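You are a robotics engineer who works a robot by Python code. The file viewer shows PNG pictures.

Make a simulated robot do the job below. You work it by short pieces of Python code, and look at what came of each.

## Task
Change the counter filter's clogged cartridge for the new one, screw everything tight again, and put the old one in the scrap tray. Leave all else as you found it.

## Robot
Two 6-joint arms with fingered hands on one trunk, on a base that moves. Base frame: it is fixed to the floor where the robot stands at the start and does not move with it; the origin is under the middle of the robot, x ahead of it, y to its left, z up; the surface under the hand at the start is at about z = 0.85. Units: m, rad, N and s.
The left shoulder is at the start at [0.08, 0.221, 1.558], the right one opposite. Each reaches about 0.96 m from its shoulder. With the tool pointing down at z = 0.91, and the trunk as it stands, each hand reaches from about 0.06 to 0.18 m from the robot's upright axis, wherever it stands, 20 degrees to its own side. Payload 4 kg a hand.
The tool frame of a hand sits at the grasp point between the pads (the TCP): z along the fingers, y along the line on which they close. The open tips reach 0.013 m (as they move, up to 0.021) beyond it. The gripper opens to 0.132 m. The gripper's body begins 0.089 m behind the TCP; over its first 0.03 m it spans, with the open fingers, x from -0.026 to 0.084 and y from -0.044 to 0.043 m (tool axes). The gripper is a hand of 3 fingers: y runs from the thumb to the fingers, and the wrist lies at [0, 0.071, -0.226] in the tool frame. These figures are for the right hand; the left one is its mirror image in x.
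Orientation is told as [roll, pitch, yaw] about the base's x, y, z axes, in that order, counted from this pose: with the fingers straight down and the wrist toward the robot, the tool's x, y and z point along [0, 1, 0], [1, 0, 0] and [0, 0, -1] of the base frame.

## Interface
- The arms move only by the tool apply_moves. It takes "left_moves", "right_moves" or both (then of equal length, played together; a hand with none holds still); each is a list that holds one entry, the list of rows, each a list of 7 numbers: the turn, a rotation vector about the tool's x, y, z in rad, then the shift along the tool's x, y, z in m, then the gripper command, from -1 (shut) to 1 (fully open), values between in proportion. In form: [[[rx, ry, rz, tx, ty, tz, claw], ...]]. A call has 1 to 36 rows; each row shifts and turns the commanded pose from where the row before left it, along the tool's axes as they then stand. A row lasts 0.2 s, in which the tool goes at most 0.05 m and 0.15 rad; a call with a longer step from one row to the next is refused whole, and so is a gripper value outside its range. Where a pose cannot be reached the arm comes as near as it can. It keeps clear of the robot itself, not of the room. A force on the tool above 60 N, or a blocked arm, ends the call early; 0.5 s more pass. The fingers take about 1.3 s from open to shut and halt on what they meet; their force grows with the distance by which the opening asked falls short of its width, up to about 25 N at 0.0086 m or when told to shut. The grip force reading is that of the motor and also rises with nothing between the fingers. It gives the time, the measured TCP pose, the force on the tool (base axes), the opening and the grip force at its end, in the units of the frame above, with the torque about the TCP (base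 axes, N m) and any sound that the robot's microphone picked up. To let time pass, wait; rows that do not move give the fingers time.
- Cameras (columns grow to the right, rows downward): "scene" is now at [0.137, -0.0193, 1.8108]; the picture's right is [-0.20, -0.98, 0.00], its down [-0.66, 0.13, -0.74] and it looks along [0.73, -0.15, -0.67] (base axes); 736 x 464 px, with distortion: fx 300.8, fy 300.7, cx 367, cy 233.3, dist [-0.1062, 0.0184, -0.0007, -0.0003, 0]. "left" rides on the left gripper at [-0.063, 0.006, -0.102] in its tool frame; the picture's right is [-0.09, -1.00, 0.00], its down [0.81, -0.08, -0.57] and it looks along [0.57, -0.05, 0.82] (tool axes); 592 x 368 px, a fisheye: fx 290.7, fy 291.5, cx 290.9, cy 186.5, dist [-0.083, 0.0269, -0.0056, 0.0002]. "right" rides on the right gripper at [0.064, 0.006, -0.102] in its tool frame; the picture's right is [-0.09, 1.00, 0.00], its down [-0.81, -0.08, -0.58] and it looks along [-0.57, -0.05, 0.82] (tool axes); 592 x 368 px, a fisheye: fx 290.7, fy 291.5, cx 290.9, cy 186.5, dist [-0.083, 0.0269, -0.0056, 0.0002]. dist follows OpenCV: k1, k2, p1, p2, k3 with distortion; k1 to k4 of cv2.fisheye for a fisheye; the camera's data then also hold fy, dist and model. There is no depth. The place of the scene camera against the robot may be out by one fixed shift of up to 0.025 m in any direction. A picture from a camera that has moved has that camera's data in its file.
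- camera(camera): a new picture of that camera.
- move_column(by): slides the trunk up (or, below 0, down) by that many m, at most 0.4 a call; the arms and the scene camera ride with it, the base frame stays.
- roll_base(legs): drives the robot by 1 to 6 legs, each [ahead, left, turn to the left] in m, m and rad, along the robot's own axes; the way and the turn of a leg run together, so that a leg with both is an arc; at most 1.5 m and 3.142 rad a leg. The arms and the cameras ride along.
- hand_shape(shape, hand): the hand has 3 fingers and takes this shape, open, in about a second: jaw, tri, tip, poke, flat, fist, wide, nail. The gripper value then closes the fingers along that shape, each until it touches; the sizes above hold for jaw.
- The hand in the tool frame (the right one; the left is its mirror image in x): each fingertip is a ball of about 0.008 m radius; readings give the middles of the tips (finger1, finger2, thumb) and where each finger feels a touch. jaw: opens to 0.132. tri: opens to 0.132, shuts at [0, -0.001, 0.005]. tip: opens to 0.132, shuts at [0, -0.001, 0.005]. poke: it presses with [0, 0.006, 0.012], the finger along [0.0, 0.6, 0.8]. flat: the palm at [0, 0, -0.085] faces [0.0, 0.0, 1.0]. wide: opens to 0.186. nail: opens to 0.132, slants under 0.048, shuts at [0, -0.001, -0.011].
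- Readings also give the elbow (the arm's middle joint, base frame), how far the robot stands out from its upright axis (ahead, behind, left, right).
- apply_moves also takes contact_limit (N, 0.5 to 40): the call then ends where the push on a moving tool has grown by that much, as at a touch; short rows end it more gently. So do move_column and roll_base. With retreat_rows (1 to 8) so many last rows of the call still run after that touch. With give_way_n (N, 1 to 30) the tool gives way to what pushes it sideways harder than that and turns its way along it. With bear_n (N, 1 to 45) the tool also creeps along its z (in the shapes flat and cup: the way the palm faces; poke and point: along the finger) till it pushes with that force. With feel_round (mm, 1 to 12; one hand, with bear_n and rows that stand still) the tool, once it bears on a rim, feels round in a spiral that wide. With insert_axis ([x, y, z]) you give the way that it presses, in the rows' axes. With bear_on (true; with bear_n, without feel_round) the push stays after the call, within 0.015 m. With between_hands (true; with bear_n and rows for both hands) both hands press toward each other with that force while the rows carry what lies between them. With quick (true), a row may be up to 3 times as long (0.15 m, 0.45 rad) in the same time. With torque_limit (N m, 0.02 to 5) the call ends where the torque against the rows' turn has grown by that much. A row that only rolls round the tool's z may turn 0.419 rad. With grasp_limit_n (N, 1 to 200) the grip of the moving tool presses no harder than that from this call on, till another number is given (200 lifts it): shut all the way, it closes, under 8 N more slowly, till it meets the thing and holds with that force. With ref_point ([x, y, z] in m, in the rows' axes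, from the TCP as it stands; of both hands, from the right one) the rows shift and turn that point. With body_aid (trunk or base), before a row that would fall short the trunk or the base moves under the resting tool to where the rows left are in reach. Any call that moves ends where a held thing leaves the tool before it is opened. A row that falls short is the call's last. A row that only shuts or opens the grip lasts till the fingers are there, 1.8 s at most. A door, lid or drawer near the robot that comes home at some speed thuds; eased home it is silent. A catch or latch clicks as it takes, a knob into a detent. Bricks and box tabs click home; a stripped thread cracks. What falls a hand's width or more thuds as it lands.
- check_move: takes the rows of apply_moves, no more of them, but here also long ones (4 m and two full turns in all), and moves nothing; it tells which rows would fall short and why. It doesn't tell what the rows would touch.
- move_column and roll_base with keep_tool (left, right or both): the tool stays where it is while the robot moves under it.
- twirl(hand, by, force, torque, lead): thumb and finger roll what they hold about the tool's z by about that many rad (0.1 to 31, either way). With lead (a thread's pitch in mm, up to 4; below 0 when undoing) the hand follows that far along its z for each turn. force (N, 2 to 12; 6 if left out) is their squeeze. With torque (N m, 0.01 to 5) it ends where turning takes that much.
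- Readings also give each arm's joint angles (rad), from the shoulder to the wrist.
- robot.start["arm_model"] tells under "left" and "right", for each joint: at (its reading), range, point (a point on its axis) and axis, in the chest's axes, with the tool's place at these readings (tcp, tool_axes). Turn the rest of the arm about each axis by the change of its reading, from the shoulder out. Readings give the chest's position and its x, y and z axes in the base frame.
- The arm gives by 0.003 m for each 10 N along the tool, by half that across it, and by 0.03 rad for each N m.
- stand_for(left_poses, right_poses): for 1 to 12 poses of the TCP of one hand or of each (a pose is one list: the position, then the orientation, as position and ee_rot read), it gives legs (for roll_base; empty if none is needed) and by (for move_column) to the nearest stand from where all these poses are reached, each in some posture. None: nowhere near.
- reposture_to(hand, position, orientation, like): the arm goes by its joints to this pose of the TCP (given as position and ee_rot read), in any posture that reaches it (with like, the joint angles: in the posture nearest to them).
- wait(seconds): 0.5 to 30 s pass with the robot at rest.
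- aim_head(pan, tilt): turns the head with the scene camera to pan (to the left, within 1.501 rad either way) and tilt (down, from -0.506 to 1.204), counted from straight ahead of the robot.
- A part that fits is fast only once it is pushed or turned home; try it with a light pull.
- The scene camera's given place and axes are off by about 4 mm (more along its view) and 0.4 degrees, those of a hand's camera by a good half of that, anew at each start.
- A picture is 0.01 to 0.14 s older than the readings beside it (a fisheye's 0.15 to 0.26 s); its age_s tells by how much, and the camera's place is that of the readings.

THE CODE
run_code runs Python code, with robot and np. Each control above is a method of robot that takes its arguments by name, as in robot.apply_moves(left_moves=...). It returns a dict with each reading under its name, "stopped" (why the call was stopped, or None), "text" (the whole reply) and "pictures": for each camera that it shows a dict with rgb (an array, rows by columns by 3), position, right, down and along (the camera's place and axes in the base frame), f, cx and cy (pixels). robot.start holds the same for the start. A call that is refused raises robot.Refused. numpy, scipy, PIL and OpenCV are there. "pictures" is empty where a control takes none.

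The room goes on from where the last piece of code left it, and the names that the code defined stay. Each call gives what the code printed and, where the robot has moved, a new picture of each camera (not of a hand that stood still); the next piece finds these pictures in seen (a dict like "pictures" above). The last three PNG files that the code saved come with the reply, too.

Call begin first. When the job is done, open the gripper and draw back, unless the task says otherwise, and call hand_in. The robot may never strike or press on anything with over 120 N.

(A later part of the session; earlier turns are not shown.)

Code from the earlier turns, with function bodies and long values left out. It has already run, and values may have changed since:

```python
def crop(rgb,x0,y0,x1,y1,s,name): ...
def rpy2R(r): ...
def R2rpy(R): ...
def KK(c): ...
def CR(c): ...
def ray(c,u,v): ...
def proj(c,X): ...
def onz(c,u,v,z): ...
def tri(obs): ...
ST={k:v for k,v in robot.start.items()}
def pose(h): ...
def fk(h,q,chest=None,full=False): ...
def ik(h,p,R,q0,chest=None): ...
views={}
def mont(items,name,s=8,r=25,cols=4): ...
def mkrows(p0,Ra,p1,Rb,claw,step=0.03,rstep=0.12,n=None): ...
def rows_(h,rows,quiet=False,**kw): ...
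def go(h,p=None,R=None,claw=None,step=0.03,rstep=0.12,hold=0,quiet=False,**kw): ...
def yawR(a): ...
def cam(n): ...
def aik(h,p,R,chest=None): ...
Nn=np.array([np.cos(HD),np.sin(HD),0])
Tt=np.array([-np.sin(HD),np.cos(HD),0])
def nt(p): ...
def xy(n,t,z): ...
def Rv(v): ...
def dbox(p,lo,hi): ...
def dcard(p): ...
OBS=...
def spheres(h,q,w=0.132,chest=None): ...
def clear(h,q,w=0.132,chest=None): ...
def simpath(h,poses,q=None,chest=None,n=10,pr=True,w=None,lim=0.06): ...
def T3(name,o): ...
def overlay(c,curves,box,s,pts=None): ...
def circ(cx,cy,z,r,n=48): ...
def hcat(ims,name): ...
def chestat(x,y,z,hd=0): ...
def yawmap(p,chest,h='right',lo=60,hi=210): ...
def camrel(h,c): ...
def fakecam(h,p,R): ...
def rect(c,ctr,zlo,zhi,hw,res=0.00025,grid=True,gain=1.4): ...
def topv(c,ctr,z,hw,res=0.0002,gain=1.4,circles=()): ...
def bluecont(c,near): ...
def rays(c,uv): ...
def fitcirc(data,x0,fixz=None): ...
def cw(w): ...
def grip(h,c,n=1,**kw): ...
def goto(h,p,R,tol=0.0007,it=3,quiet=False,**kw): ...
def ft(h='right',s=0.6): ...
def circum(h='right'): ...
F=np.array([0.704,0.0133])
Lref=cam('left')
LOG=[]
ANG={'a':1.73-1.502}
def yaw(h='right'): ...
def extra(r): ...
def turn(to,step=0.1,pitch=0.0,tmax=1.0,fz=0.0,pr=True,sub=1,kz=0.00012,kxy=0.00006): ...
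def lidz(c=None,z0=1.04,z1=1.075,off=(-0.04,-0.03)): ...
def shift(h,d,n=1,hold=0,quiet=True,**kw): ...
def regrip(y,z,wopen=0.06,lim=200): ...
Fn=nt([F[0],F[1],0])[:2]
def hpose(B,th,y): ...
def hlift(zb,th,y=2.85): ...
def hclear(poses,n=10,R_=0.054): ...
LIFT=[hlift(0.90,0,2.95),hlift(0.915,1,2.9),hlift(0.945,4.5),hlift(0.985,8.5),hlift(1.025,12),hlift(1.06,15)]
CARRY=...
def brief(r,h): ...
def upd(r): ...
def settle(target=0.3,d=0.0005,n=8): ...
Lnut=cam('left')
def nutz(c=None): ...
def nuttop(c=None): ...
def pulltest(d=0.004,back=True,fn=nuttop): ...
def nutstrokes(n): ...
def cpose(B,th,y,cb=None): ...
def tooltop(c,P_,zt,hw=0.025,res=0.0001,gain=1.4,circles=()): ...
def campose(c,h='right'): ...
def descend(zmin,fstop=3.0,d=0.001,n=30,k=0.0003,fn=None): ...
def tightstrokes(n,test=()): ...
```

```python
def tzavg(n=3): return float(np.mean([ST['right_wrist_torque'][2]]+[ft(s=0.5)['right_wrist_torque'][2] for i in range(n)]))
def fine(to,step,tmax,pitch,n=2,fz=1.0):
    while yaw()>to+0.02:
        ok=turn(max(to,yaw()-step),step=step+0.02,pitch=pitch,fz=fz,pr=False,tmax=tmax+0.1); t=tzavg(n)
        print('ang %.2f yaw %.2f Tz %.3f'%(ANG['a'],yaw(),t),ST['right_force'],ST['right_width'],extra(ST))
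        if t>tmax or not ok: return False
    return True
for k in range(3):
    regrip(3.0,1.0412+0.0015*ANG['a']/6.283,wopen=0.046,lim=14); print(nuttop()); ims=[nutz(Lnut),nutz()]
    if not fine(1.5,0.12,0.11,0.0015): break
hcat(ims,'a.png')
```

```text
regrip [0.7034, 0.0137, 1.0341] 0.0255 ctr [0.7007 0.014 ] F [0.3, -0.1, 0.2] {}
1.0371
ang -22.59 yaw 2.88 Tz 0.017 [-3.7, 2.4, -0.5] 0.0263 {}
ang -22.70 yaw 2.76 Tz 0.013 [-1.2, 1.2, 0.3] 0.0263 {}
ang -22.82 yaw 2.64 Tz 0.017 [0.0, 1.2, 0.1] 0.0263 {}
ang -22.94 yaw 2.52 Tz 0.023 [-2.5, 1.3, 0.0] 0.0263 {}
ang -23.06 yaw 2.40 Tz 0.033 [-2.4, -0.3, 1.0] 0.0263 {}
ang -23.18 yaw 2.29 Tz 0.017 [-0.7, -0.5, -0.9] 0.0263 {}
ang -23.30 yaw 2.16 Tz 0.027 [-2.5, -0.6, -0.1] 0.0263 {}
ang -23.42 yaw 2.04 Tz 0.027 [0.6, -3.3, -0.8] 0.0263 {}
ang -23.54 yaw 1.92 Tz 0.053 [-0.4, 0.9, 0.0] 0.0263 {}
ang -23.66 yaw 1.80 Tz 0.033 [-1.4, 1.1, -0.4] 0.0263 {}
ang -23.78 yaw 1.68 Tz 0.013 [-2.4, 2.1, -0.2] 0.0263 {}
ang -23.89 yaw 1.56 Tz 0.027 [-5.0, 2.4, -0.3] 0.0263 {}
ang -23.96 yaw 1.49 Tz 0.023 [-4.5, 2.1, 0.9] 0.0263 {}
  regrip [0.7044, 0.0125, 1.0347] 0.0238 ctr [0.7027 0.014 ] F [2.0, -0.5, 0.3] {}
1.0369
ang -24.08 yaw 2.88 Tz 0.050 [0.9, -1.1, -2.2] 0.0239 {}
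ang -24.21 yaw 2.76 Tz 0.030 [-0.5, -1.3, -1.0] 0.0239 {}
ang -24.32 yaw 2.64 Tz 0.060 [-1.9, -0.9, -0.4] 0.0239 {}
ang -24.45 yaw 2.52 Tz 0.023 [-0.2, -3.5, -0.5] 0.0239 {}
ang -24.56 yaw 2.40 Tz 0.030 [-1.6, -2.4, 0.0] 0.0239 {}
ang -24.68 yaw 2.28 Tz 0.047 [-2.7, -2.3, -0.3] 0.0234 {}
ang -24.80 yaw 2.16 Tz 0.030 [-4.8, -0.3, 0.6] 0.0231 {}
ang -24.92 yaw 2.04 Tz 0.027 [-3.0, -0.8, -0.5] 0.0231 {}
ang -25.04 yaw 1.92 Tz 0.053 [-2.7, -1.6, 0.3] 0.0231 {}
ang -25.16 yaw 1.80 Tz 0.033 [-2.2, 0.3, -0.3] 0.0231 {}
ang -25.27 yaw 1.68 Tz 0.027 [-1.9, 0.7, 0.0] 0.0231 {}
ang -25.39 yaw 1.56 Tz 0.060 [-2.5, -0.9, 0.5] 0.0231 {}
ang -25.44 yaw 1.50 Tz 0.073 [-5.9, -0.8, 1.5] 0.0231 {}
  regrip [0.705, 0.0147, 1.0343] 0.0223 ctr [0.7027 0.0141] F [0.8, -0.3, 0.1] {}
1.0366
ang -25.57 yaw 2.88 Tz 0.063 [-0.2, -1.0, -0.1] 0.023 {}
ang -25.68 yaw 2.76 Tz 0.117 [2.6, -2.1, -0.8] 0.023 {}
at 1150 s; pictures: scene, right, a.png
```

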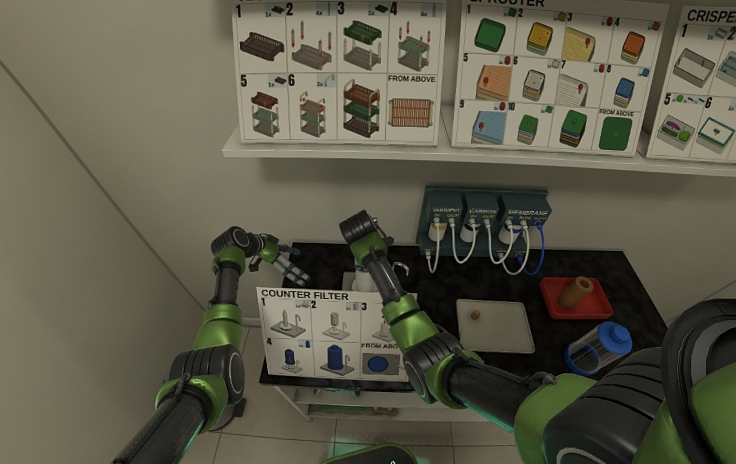

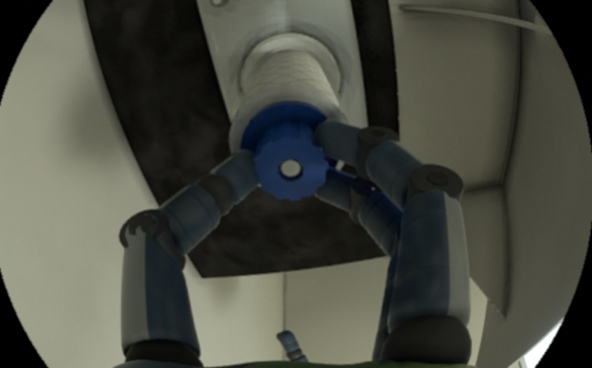

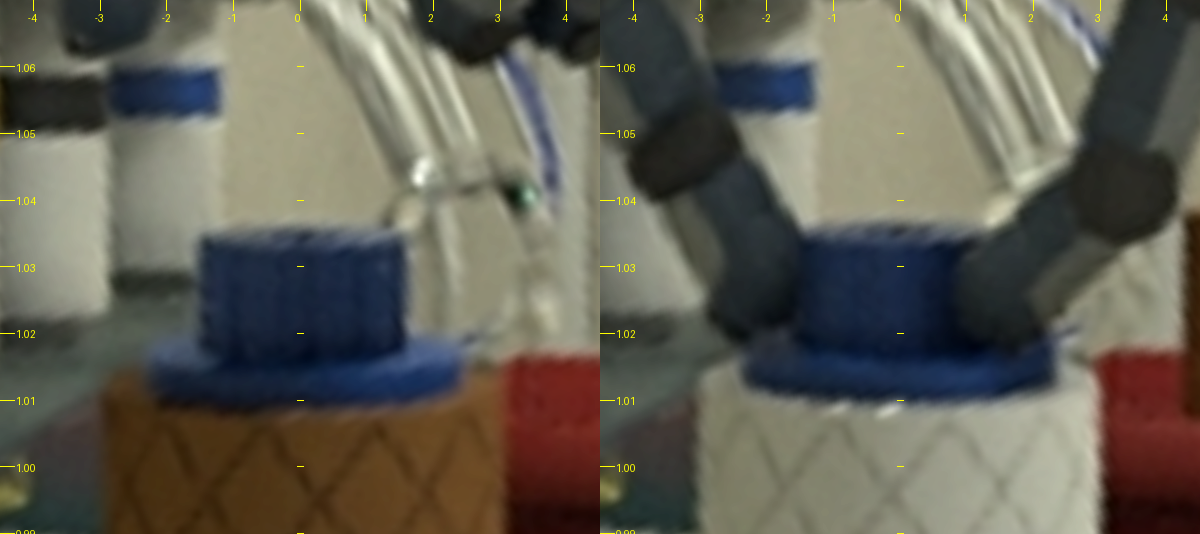

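```python
c_a=cam('right')
fine(2.5,0.035,0.19,0.0015,n=4)
c_b=cam('right')
hcat([tooltop(x,campose(x),-0.001,circles=[0.005]) for x in(c_a,c_b)],'a.png')
```

```text
ang -25.71 yaw 2.73 Tz 0.088 [-1.5, -2.8, 0.2] 0.0226 {}
ang -25.75 yaw 2.69 Tz 0.116 [-2.0, -3.6, 0.9] 0.0226 {}
ang -25.78 yaw 2.66 Tz 0.120 [-0.3, -2.7, 0.0] 0.0219 {}
ang -25.81 yaw 2.62 Tz 0.130 [-0.1, -2.8, -0.4] 0.0219 {}
ang -25.84 yaw 2.59 Tz 0.148 [0.0, -3.2, 0.3] 0.0219 {}
ang -25.88 yaw 2.56 Tz 0.164 [-1.0, -2.3, -0.2] 0.0225 {}
ang -25.91 yaw 2.52 Tz 0.176 [-1.7, -0.6, 0.3] 0.0225 {}
ang -25.93 yaw 2.50 Tz 0.176 [0.9, 0.5, 0.7] 0.0224 {}
at 1173 s; pictures: scene, right, a.png
```

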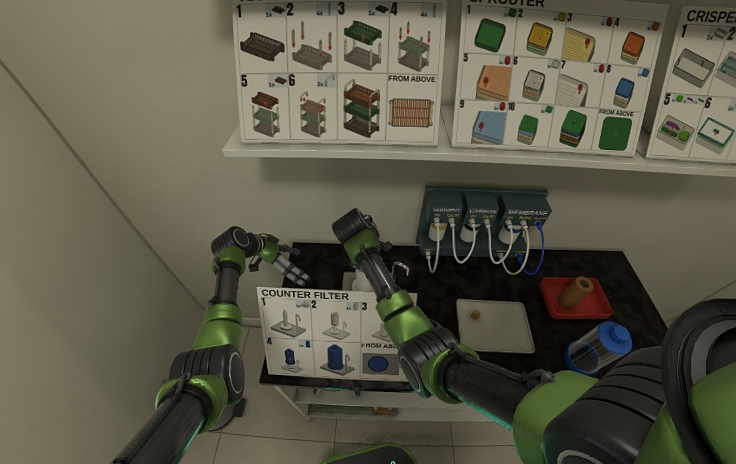

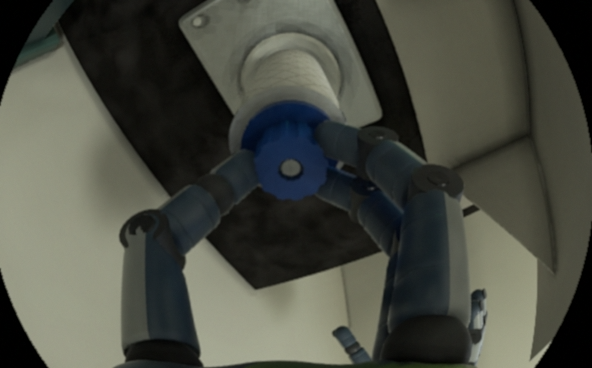

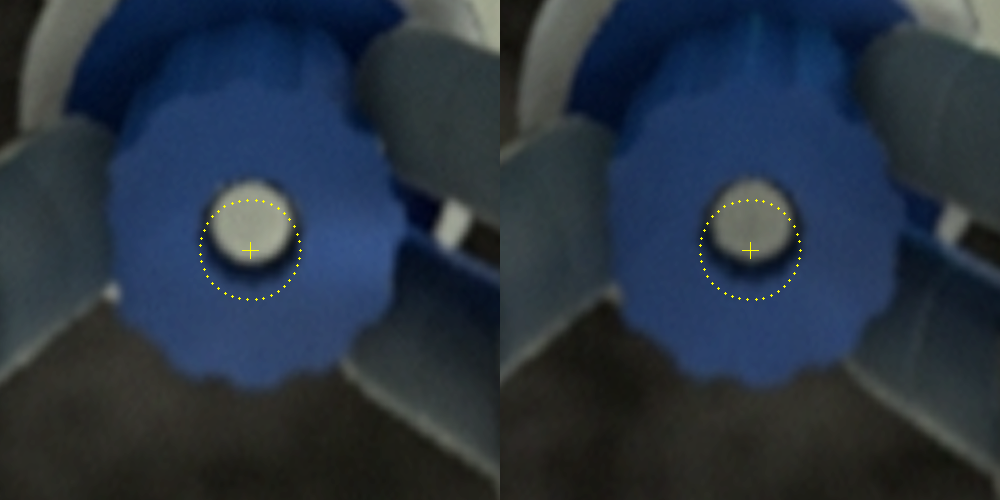

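```python
for d in(0.02,0.02,0.02,-0.02,-0.02,-0.02,-0.02):
    y0=yaw(); rows_('right',[[0,0,-d,0,0,0,-1]],quiet=True); t=tzavg(4); ANG['a']+=yaw()-y0
    print('ang %.3f Tz %.3f'%(ANG['a'],t),ST['right_force'],extra(ST))
```

```text
ang -25.917 Tz 0.104 [-0.4, 1.7, 0.4] {}
ang -25.899 Tz 0.032 [2.8, 1.2, -0.3] {}
ang -25.881 Tz -0.008 [0.7, 1.4, -0.2] {}
ang -25.897 Tz 0.050 [2.7, 0.3, -0.4] {}
ang -25.911 Tz 0.104 [2.3, 0.7, -0.3] {}
ang -25.934 Tz 0.160 [2.4, 1.6, 0.0] {}
ang -25.957 Tz 0.194 [2.5, -0.6, -0.5] {}
at 1191 s; pictures: scene
```

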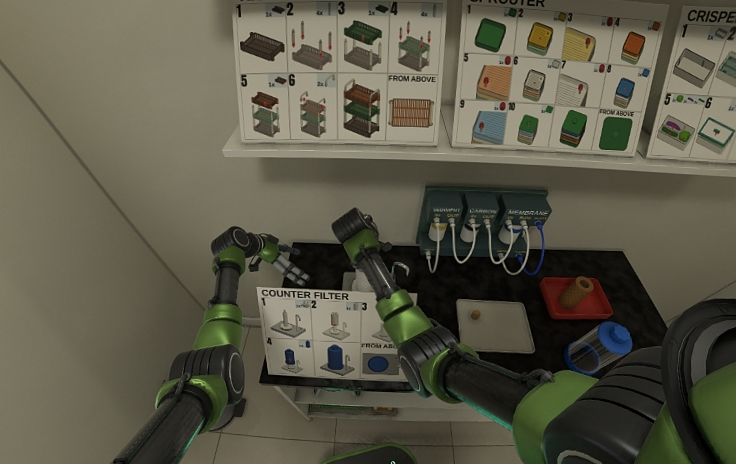

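```python
grip('right',-1,2,grasp_limit_n=20,quiet=True); print(ST['right_finger_force'])
c_a=cam('right')
fine(2.1,0.03,0.275,0.0015,n=4)
c_b=cam('right')
hcat([tooltop(x,campose(x),-0.001,circles=[0.005]) for x in(c_a,c_b)],'a.png')
```

```text
19.8
ang -25.98 yaw 2.45 Tz 0.202 [2.5, -0.4, 0.7] 0.0229 {}
ang -26.01 yaw 2.42 Tz 0.196 [2.4, 1.1, -0.9] 0.0228 {}
ang -26.04 yaw 2.39 Tz 0.224 [-0.6, -1.9, 0.0] 0.0228 {}
ang -26.06 yaw 2.36 Tz 0.216 [0.1, 1.0, 0.3] 0.0231 {}
ang -26.10 yaw 2.33 Tz 0.230 [2.5, -2.2, 0.1] 0.0231 {}
ang -26.12 yaw 2.31 Tz 0.264 [1.8, 0.1, 0.1] 0.0231 {}
ang -26.15 yaw 2.28 Tz 0.282 [0.3, 0.4, -0.1] 0.0231 {}
at 1210 s; pictures: scene, right, a.png
```

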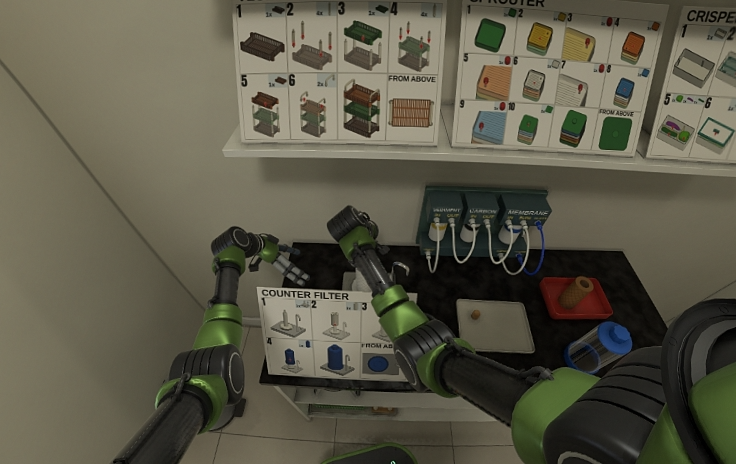

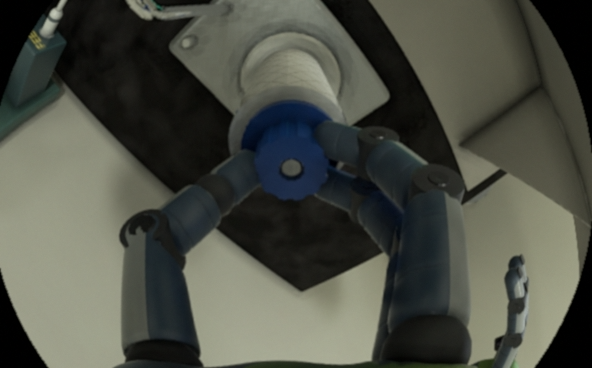

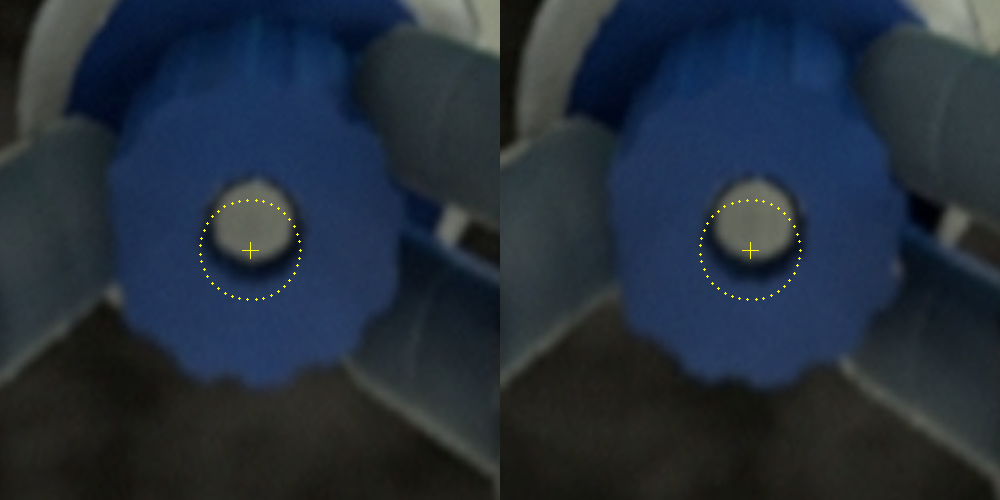

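```python
rows_('right',[[0,0,-0.03,0,0,0,-1]],quiet=True)
grip('right',cw(0.05),2,quiet=True)
go('right',xy(*Fn,1.085),yawR(2.4),step=0.012,quiet=True); ft()
Lnew=cam('left'); hcat([rect(Lnut,F,0.84,1.08,0.06,res=0.0003),rect(Lnew,F,0.84,1.08,0.06,res=0.0003)],'a.png')
grip('right',cw(0.066),1,quiet=True)
path=[(xy(0.62,0.10,1.12),yawR(2.5)),(xy(0.59,-0.03,1.12),yawR(2.4)),(xy(0.53,-0.2,1.12),yawR(1.9)),(xy(0.47,-0.35,1.12),yawR(1.5)),(np.r_[0.278,-0.594,1.112],yawR(1.1))]
q,ok=simpath('right',path)
if ok:
    for p,R in path:
        r=go('right',p,R,quiet=True)
        if r['stopped']: break
    goto('right',*path[-1],tol=0.0012); ft(); c=cam('right')
    for cc in(views['r18'],c):
        print(fitcirc([(cc,rays(cc,bluecont(cc,(285,100))[::2]))],[0.278,-0.594,1.027,0.048],fixz=1.027))
    hcat([topv(x,[0.278,-0.594],1.061,0.04,res=0.00015,circles=[0.0215]) for x in(views['r17'],views['r18'],c)],'b.png')
```

```text
[0.62 0.1  1.12] [0.  0.  2.5] .......... q [-0.06  0.28  0.    1.84 -0.43 -1.55 -2.56] {'shelf': (0.056, 'wrist'), 'spout': (0.039, 'thumb'), 'card': (0.046, 'fing')}
[ 0.59 -0.03  1.12] [0.  0.  2.4] .......... q [ 0.21  0.15  0.    2.02 -0.33 -1.54 -2.71] {'card': (0.036, 'fing'), 'spout': (0.057, 'thumb'), 'tubes': (0.042, 'thumb')}
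[ 0.53 -0.2   1.12] [0.  0.  1.9] .......... q [ 0.59  0.09  0.    2.08 -0.4  -1.59 -2.62] {}
[ 0.47 -0.35  1.12] [0.  0.  1.5] .......... q [ 0.95  0.18  0.    1.98 -0.42 -1.58 -2.58] {}
[ 0.436 -0.49   1.112] [0.  0.  1.1] .......... q [ 1.18  0.4   0.    1.63 -0.51 -1.53 -2.39] {'housing': (0.032, 'fing')}
right t 1225.6 p [0.2778, -0.5933, 1.1118] rpy [-0.002, -0.005, 1.098] F [0.4, -0.5, -0.9] T [0.02, 0.0, -0.02] w 0.0647 gf 0.0 | stop: None 
(array([ 0.279 , -0.5982,  1.027 ,  0.048 ]), np.float64(0.0008303067874400917))
(array([ 0.2785, -0.5977,  1.0269,  0.048 ]), np.float64(0.0003751933585317488))
at 1226 s; pictures: scene, right, a.png, b.png
```

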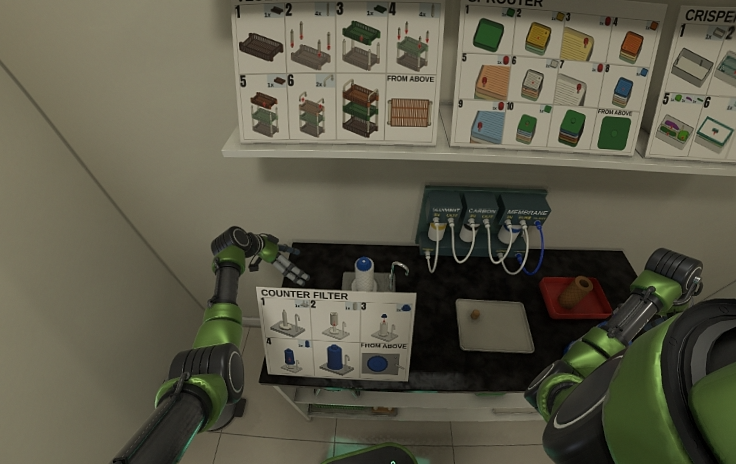

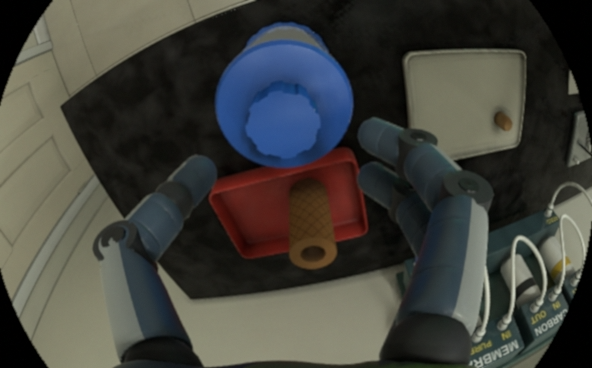

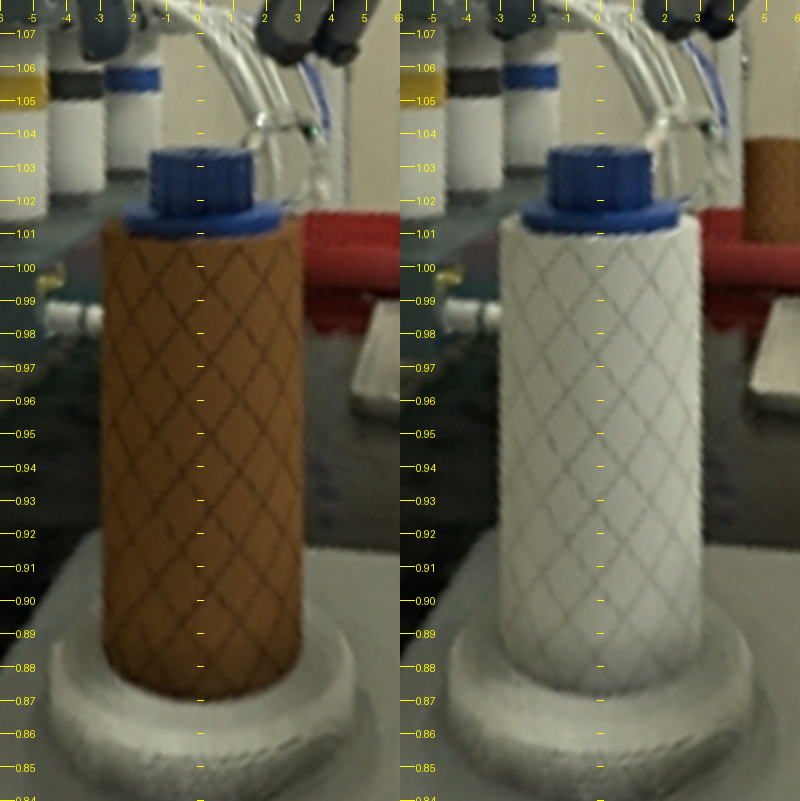

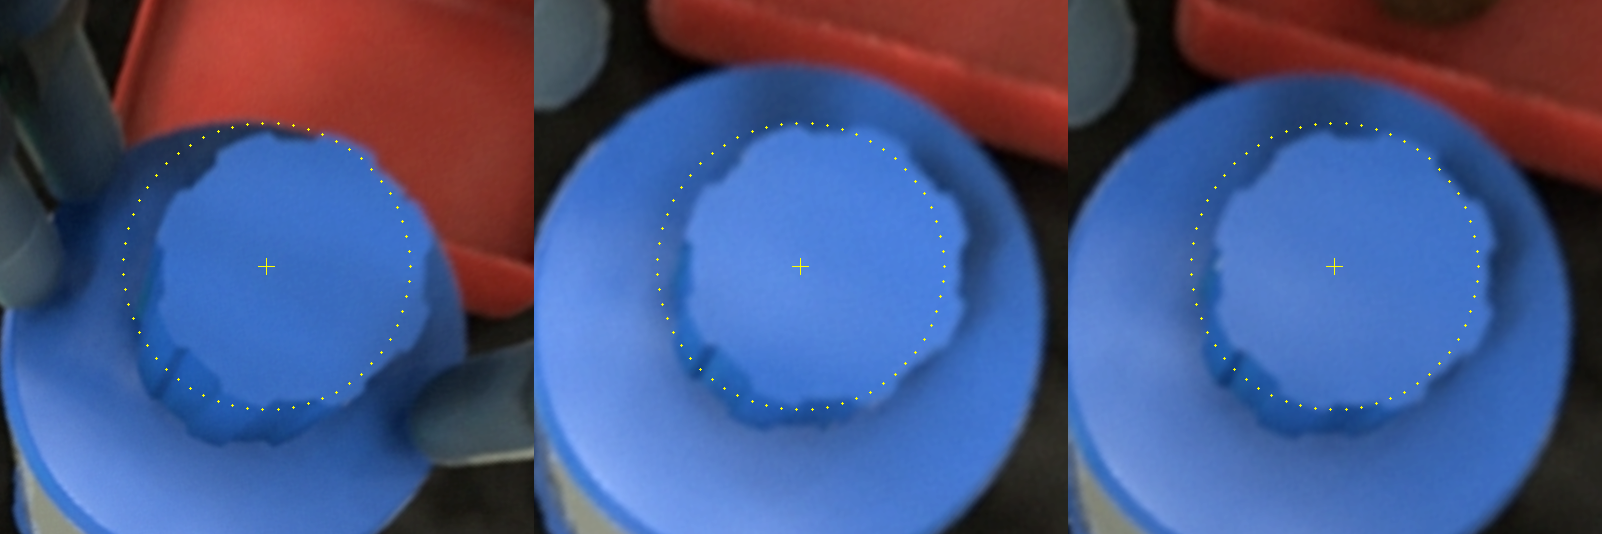

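```python
goto('right',np.array([0.2770,-0.5953,1.0545]),yawR(1.1),tol=0.001,step=0.008,contact_limit=4)
grip('right',cw(0.052),1,quiet=True)
r=grip('right',-1,3,grasp_limit_n=8); ft(); print(circum(),ST['right_mean force'],ST['right_touch'])
r=grip('right',-1,3,grasp_limit_n=200); ft(); print(circum(),ST['right_mean force'],ST['right_touch'])
HZ=ST['right_position'][2]
go('right',pose('right')[0]+[0,0,0.02],step=0.005); ft(); print(circum(),ST['right_mean force'],ST['right_touch'])
```

```text
right t 1229.0 p [0.2774, -0.595, 1.0551] rpy [0.0, 0.002, 1.103] F [1.0, 0.6, 0.7] T [-0.02, 0.0, -0.03] w 0.0647 gf 0.1 | stop: None 
right t 1231.8 p [0.2772, -0.5948, 1.0548] rpy [-0.002, 0.0, 1.103] F [0.3, 0.2, -0.2] T [-0.01, -0.03, -0.02] w 0.0377 gf 8.2 | stop: None 
(array([-0.001 ,  0.0009]), np.float64(0.020310556571009893), array([ 0.2785, -0.5945,  1.0548])) [-0.18, -0.4, 0.19] [[0.0087, 0.0217, 0.0054], [-0.0104, 0.0204, 0.0056], [-0.0002, -0.0211, 0.0042]]
right t 1233.4 p [0.276, -0.5942, 1.0546] rpy [0.0, 0.0, 1.103] F [0.3, 0.2, 0.3] T [0.07, -0.02, 0.03] w 0.0365 gf 24.9 | stop: None 
(array([-0.0014,  0.0008]), np.float64(0.019073838045874963), array([ 0.2776, -0.5942,  1.0546])) [-0.22, 0.19, -0.43] [[0.0089, 0.0208, 0.0057], [-0.0106, 0.0223, 0.0047], [-0.0002, -0.0201, 0.0035]]
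right t 1235.4 p [0.2743, -0.595, 1.0751] rpy [0.0, 0.002, 1.103] F [0.5, 0.4, -2.5] T [0.01, -0.04, 0.0] w 0.0365 gf 25.2 | stop: None 
(array([-0.0014,  0.0008]), np.float64(0.019073838045874963), array([ 0.2758, -0.595 ,  1.0752])) [-0.24, 0.24, -2.39] [[0.0088, 0.0208, 0.0055], [-0.0106, 0.0218, 0.0052], [-0.0002, -0.0204, 0.0023]]
at 1236 s; pictures: scene, right
```

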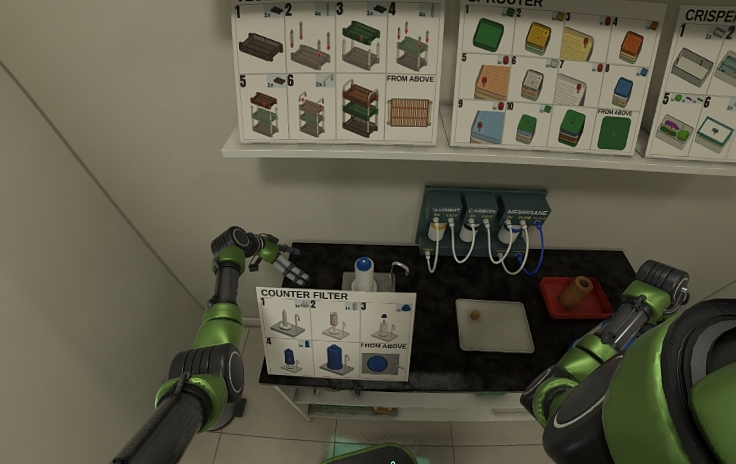

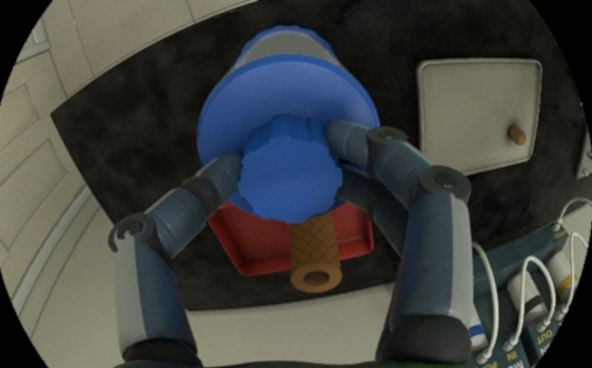

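```python
OBS.pop('housing',None)
up=np.array([0,0,0.004])
path=[(p+up,R) for p,R in CARRY[5::-1]]+[(LIFT[5][0]+up,LIFT[5][1])]
q,ok=simpath('right',path,w=0.045)
if ok:
    for i,(p,R) in enumerate(path):
        r=go('right',p,R,step=0.015,rstep=0.05,quiet=i<3,**({'contact_limit':5} if i>=3 else {}))
        if r['stopped']: break
    ft(); rect(cam('left'),F,0.84,1.22,0.08,res=0.0004).save('a.png')
```

```text
[ 0.44  -0.49   1.167] [0.  0.  1.1] .......... q [ 1.17  0.46  0.    1.71 -0.52 -1.66 -2.45] {}
[ 0.466 -0.33   1.227] [-0.07  0.02  1.6 ] .......... q [ 0.95  0.28  0.    2.21 -0.35 -1.82 -2.73] {}
[ 0.525 -0.17   1.264] [-0.11  0.13  2.14] .......... q [ 0.59  0.22  0.    2.42 -0.23 -1.82 -2.85] {}
[ 0.553 -0.02   1.293] [-0.06  0.2   2.54] .......... q [ 0.18  0.28  0.    2.45 -0.29 -1.85 -2.92] {}
[0.569 0.1   1.292] [-0.01  0.23  2.8 ] .......... q [-0.11  0.33  0.    2.34 -0.36 -1.78 -2.93] {'shelf': (0.057, 'thumb')}
[0.577 0.205 1.285] [-0.    0.26  2.85] .......... q [-0.35  0.39  0.    2.17 -0.51 -1.69 -2.81] {'shelf': (0.056, 'thumb')}
[0.618 0.214 1.26 ] [-0.    0.26  2.85] .......... q [-0.31  0.42  0.    2.02 -0.48 -1.57 -2.77] {'shelf': (0.032, 'palm')}
right t 1251.5 p [0.5226, -0.1766, 1.2923] rpy [-0.058, 0.198, 2.546] F [-0.3, -0.2, -3.2] T [0.01, 0.04, 0.01] w 0.037 gf 24.4 | stop: None 
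right t 1256.9 p [0.5753, -0.0662, 1.2922] rpy [-0.007, 0.231, 2.8] F [-0.4, 0.6, -2.3] T [0.0, -0.01, -0.04] w 0.037 gf 24.9 | stop: None 
right t 1261.9 p [0.611, 0.0306, 1.2843] rpy [-0.003, 0.261, 2.846] F [0.1, 0.5, -2.6] T [0.02, 0.06, 0.01] w 0.037 gf 25.2 | stop: None 
right t 1264.4 p [0.6541, 0.0293, 1.2602] rpy [-0.004, 0.262, 2.854] F [0.4, 0.2, -2.5] T [-0.01, 0.06, 0.01] w 0.037 gf 25.2 | stop: None
at 1265 s; pictures: scene, right, a.png
```

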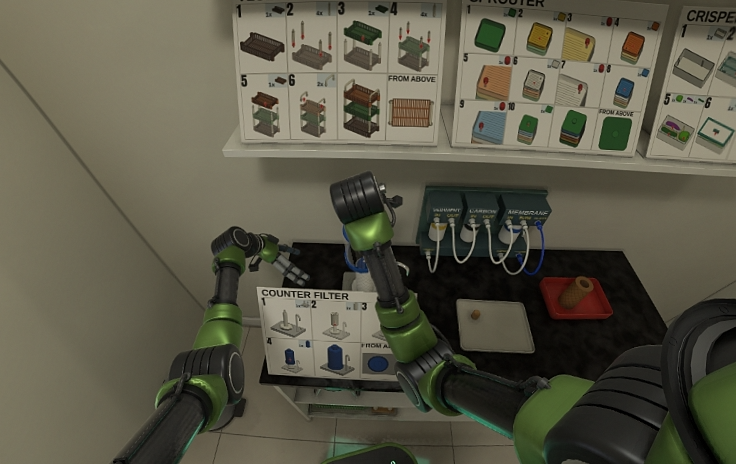

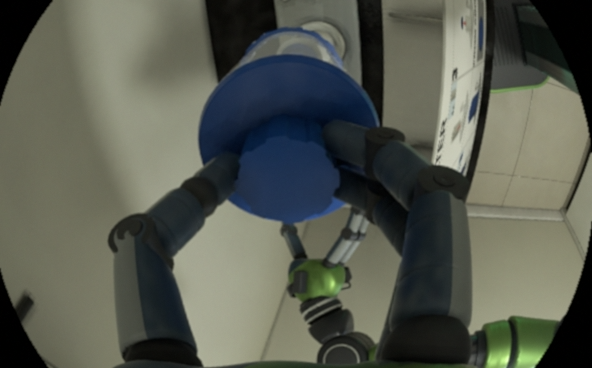

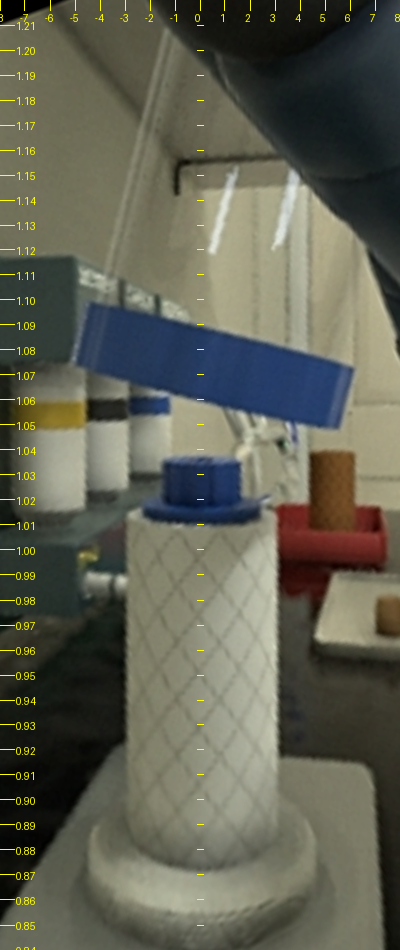

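```python
ims=[]
for p,R in LIFT[4:0:-1]:
    r=go('right',p+up,R,step=0.01,rstep=0.04,contact_limit=4)
    if r['stopped']: break
    ft(); ims.append(rect(cam('left'),F,0.84,1.22,0.08,res=0.0004))
else:
    goto('right',np.r_[F,1.11],yawR(3.0),tol=0.001,step=0.005,contact_limit=4); ft()
    l=cam('left'); rect(l,F,0.84,1.13,0.07,res=0.00025).save('b.png')
if ims: hcat(ims,'a.png')
```

```text
right t 1266.8 p [0.6662, 0.0256, 1.2304] rpy [0.003, 0.211, 2.853] F [-0.5, 0.1, -2.9] T [-0.02, 0.02, 0.02] w 0.037 gf 24.7 | stop: None 
right t 1269.7 p [0.6754, 0.0213, 1.1863] rpy [0.001, 0.148, 2.849] F [-0.4, -0.1, -2.6] T [0.0, 0.01, 0.01] w 0.0362 gf 25.2 | stop: None 
right t 1272.3 p [0.6931, 0.0156, 1.1524] rpy [0.002, 0.076, 2.847] F [-1.1, 0.6, -2.6] T [0.04, 0.04, 0.02] w 0.0362 gf 24.7 | stop: None 
right t 1274.7 p [0.7001, 0.014, 1.1221] rpy [0.0, 0.018, 2.9] F [-0.6, 0.0, -1.9] T [-0.01, -0.01, -0.04] w 0.0362 gf 25.0 | stop: None 
right t 1277.4 p [0.7037, 0.0137, 1.1095] rpy [0.002, 0.0, 3.002] F [-0.1, -0.6, -1.6] T [-0.03, 0.01, 0.01] w 0.0362 gf 24.7 | stop: None
at 1278 s; pictures: scene, right, b.png, a.png
```

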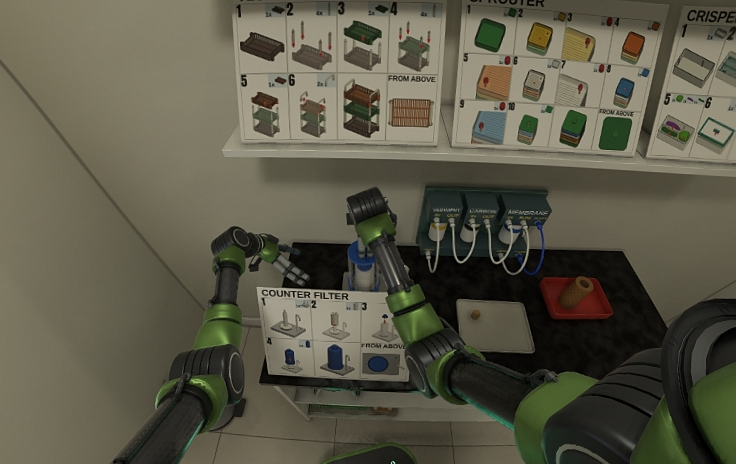

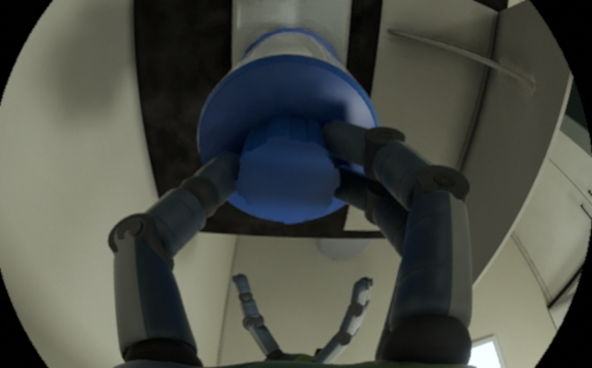

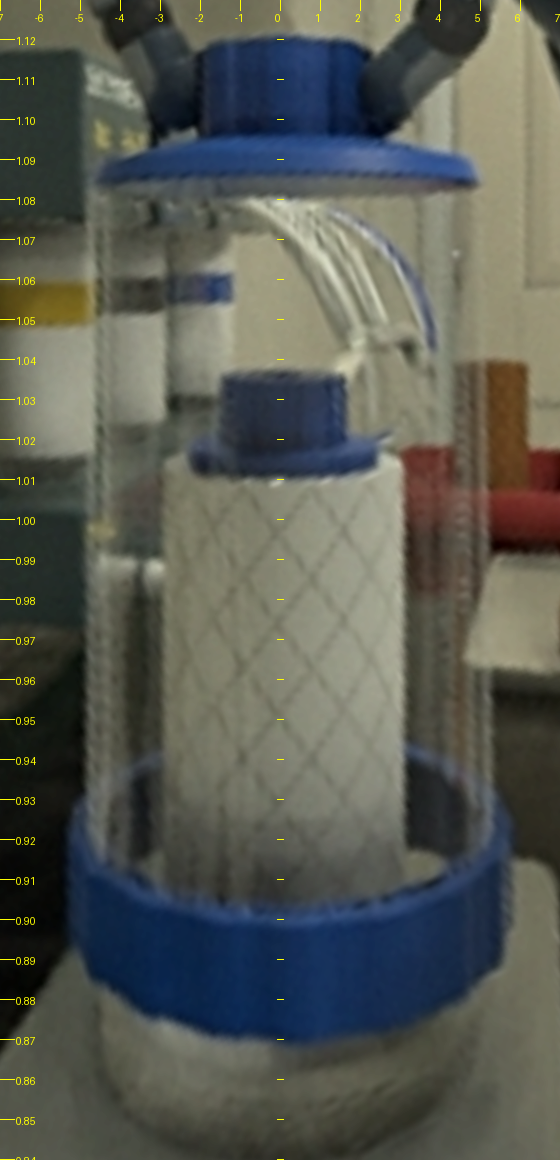

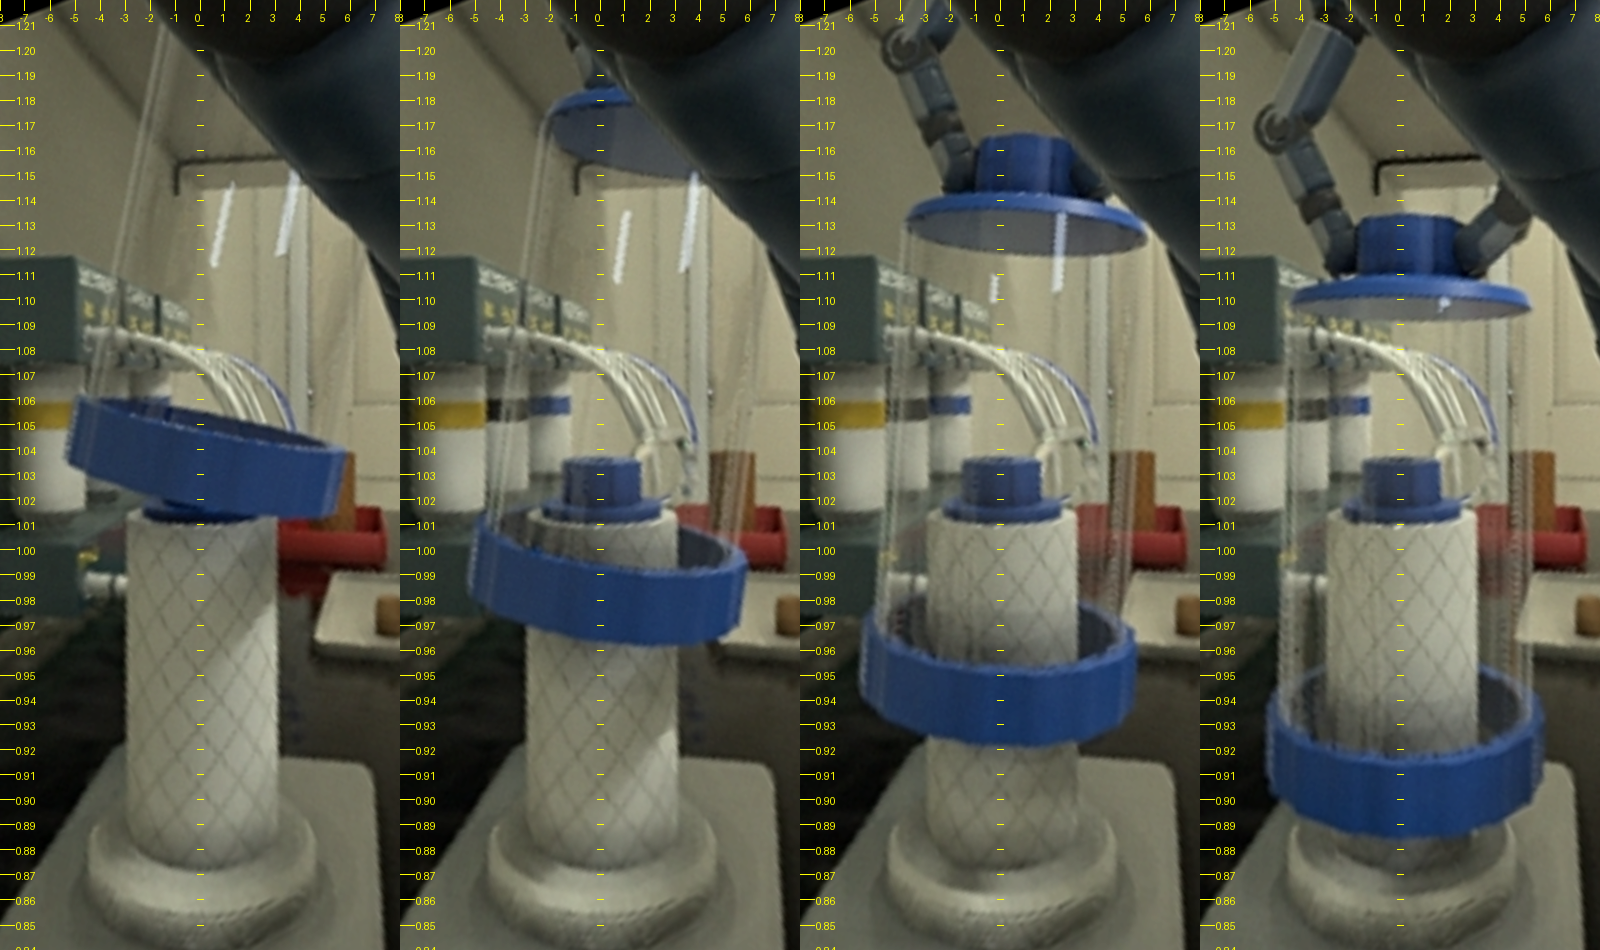

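```python
shift('right',Nn*0.0013-Tt*0.0025)
descend(1.078,fstop=1.0,d=0.002,n=22,k=0.0005,fn=lambda:lidz(z0=1.045,z1=1.09)[0])
l=cam('left'); hcat([rect(Lref,F,0.82,1.11,0.07,res=0.00025),rect(l,F,0.82,1.11,0.07,res=0.00025)],'a.png')
```

```text
[0.7033, 0.0098, 1.1103] [ 0.12 -0.05 -2.57] [-0.02, 0.01, -0.01] 1.0855 {}
[0.7043, 0.0108, 1.1087] [ 0.27 -0.11 -2.74] [0.0, -0.04, 0.03] 1.0835 {}
[0.7016, 0.0114, 1.1065] [ 0.25  0.06 -2.55] [-0.01, -0.02, 0.01] 1.0811 {}
[0.7032, 0.0103, 1.1052] [ 0.13 -0.13 -2.24] [-0.03, -0.01, 0.01] 1.0797 {}
[0.7035, 0.0111, 1.1054] [-0.23 -0.07 -2.03] [-0.02, 0.02, -0.02] 1.0779 {}
[0.7028, 0.0113, 1.1027] [ 0.   -0.12 -2.25] [-0.04, 0.02, -0.01] 1.0752 {}
[0.7036, 0.0112, 1.0997] [-0.01  0.16 -2.73] [-0.02, -0.01, 0.0] 1.0737 {}
[0.7033, 0.011, 1.0977] [-0.06  0.04 -2.73] [-0.03, -0.01, 0.0] 1.0718 {}
[0.7045, 0.0106, 1.0961] [ 0.2   0.19 -2.49] [-0.02, 0.0, 0.0] 1.0696 {}
[0.7032, 0.0118, 1.0947] [-0.09  0.14 -2.2 ] [0.01, 0.0, 0.01] 1.0664 {}
[0.7037, 0.0114, 1.0914] [-0.09  0.04 -2.23] [-0.03, 0.0, -0.02] 1.0642 {}
[0.704, 0.012, 1.0888] [-0.18  0.   -1.87] [0.0, -0.02, 0.01] 1.0625 {}
[0.7041, 0.0126, 1.0884] [ 0.26  0.09 -2.43] [-0.01, -0.04, 0.0] 1.0592 {}
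[0.7027, 0.0114, 1.0863] [0.08 0.57 0.17] [0.0, -0.05, 0.0] 1.0577 {}
[0.7029, 0.0113, 1.0861] [0.31 0.29 3.39] [0.0, 0.02, -0.01] 1.0578 {}
at 1294 s; pictures: scene, right, a.png
```

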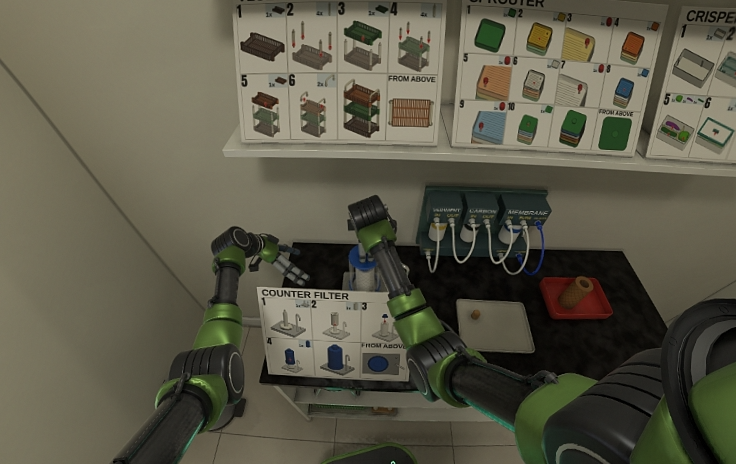

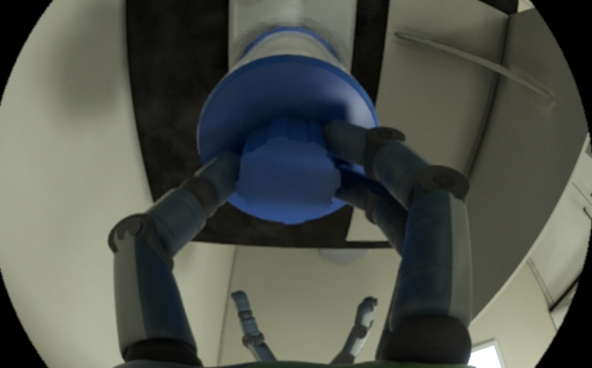

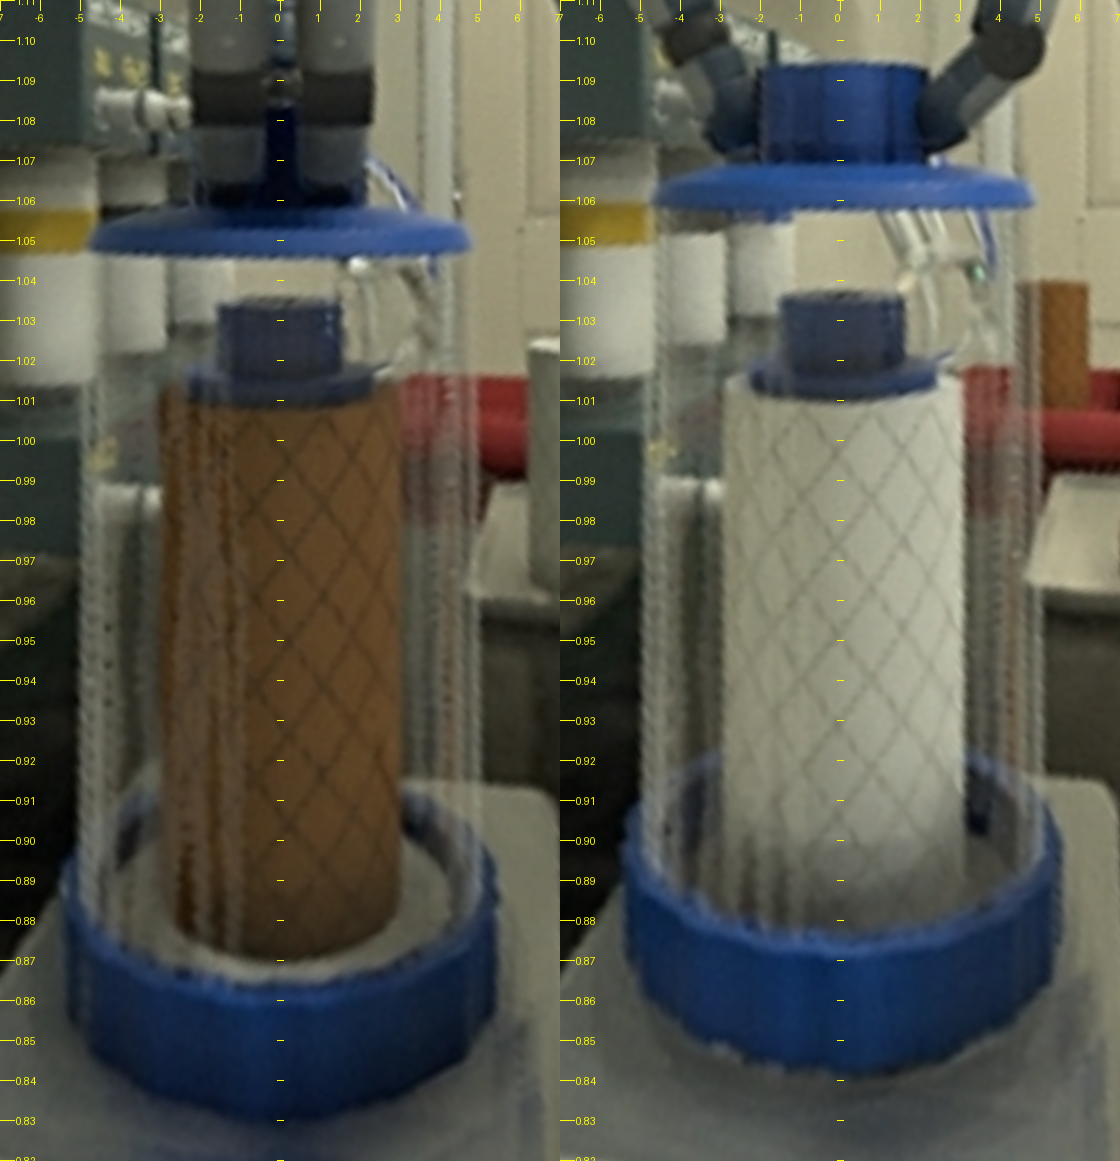

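```python
N2LOG=list(LOG); LOG.clear(); ANG['a']=0
ok=turn(1.5,step=0.15,sub=1,pitch=0.003,fz=2.5,tmax=0.3)
print(lidz())
```

```text
ang -0.15 yaw 2.85 Tz 0.04 [0.7027, 0.0112, 1.086] [-1.3, 0.1, 5.0] 0.0369 {}
ang -0.30 yaw 2.70 Tz 0.06 [0.7027, 0.0112, 1.0859] [-3.2, -0.7, 4.3] 0.0368 {}
ang -0.45 yaw 2.56 Tz 0.07 [0.7033, 0.0103, 1.0855] [-3.0, -1.1, 5.0] 0.0368 {}
ang -0.60 yaw 2.40 Tz 0.03 [0.703, 0.0103, 1.0854] [-1.5, -0.9, 4.6] 0.0368 {}
ang -0.75 yaw 2.25 Tz 0.06 [0.7018, 0.0113, 1.0849] [-3.0, -1.1, 2.8] 0.0368 {}
ang -0.90 yaw 2.10 Tz 0.06 [0.7014, 0.0114, 1.0849] [-2.1, 0.3, 2.2] 0.0371 {}
ang -1.05 yaw 1.95 Tz 0.07 [0.7019, 0.0119, 1.0847] [-2.0, -0.6, 0.0] 0.0371 {}
ang -1.19 yaw 1.81 Tz 0.06 [0.7018, 0.012, 1.0846] [-3.7, 1.6, -1.2] 0.0371 {}
ang -1.35 yaw 1.65 Tz 0.03 [0.7015, 0.0123, 1.0844] [-2.6, 1.5, 2.1] 0.0371 {}
ang -1.49 yaw 1.51 Tz 0.09 [0.7, 0.0125, 1.0856] [-3.4, 1.2, 3.8] 0.0368 {}
(np.float64(1.0555), np.float64(1.0634))
at 1302 s; pictures: scene, right
```

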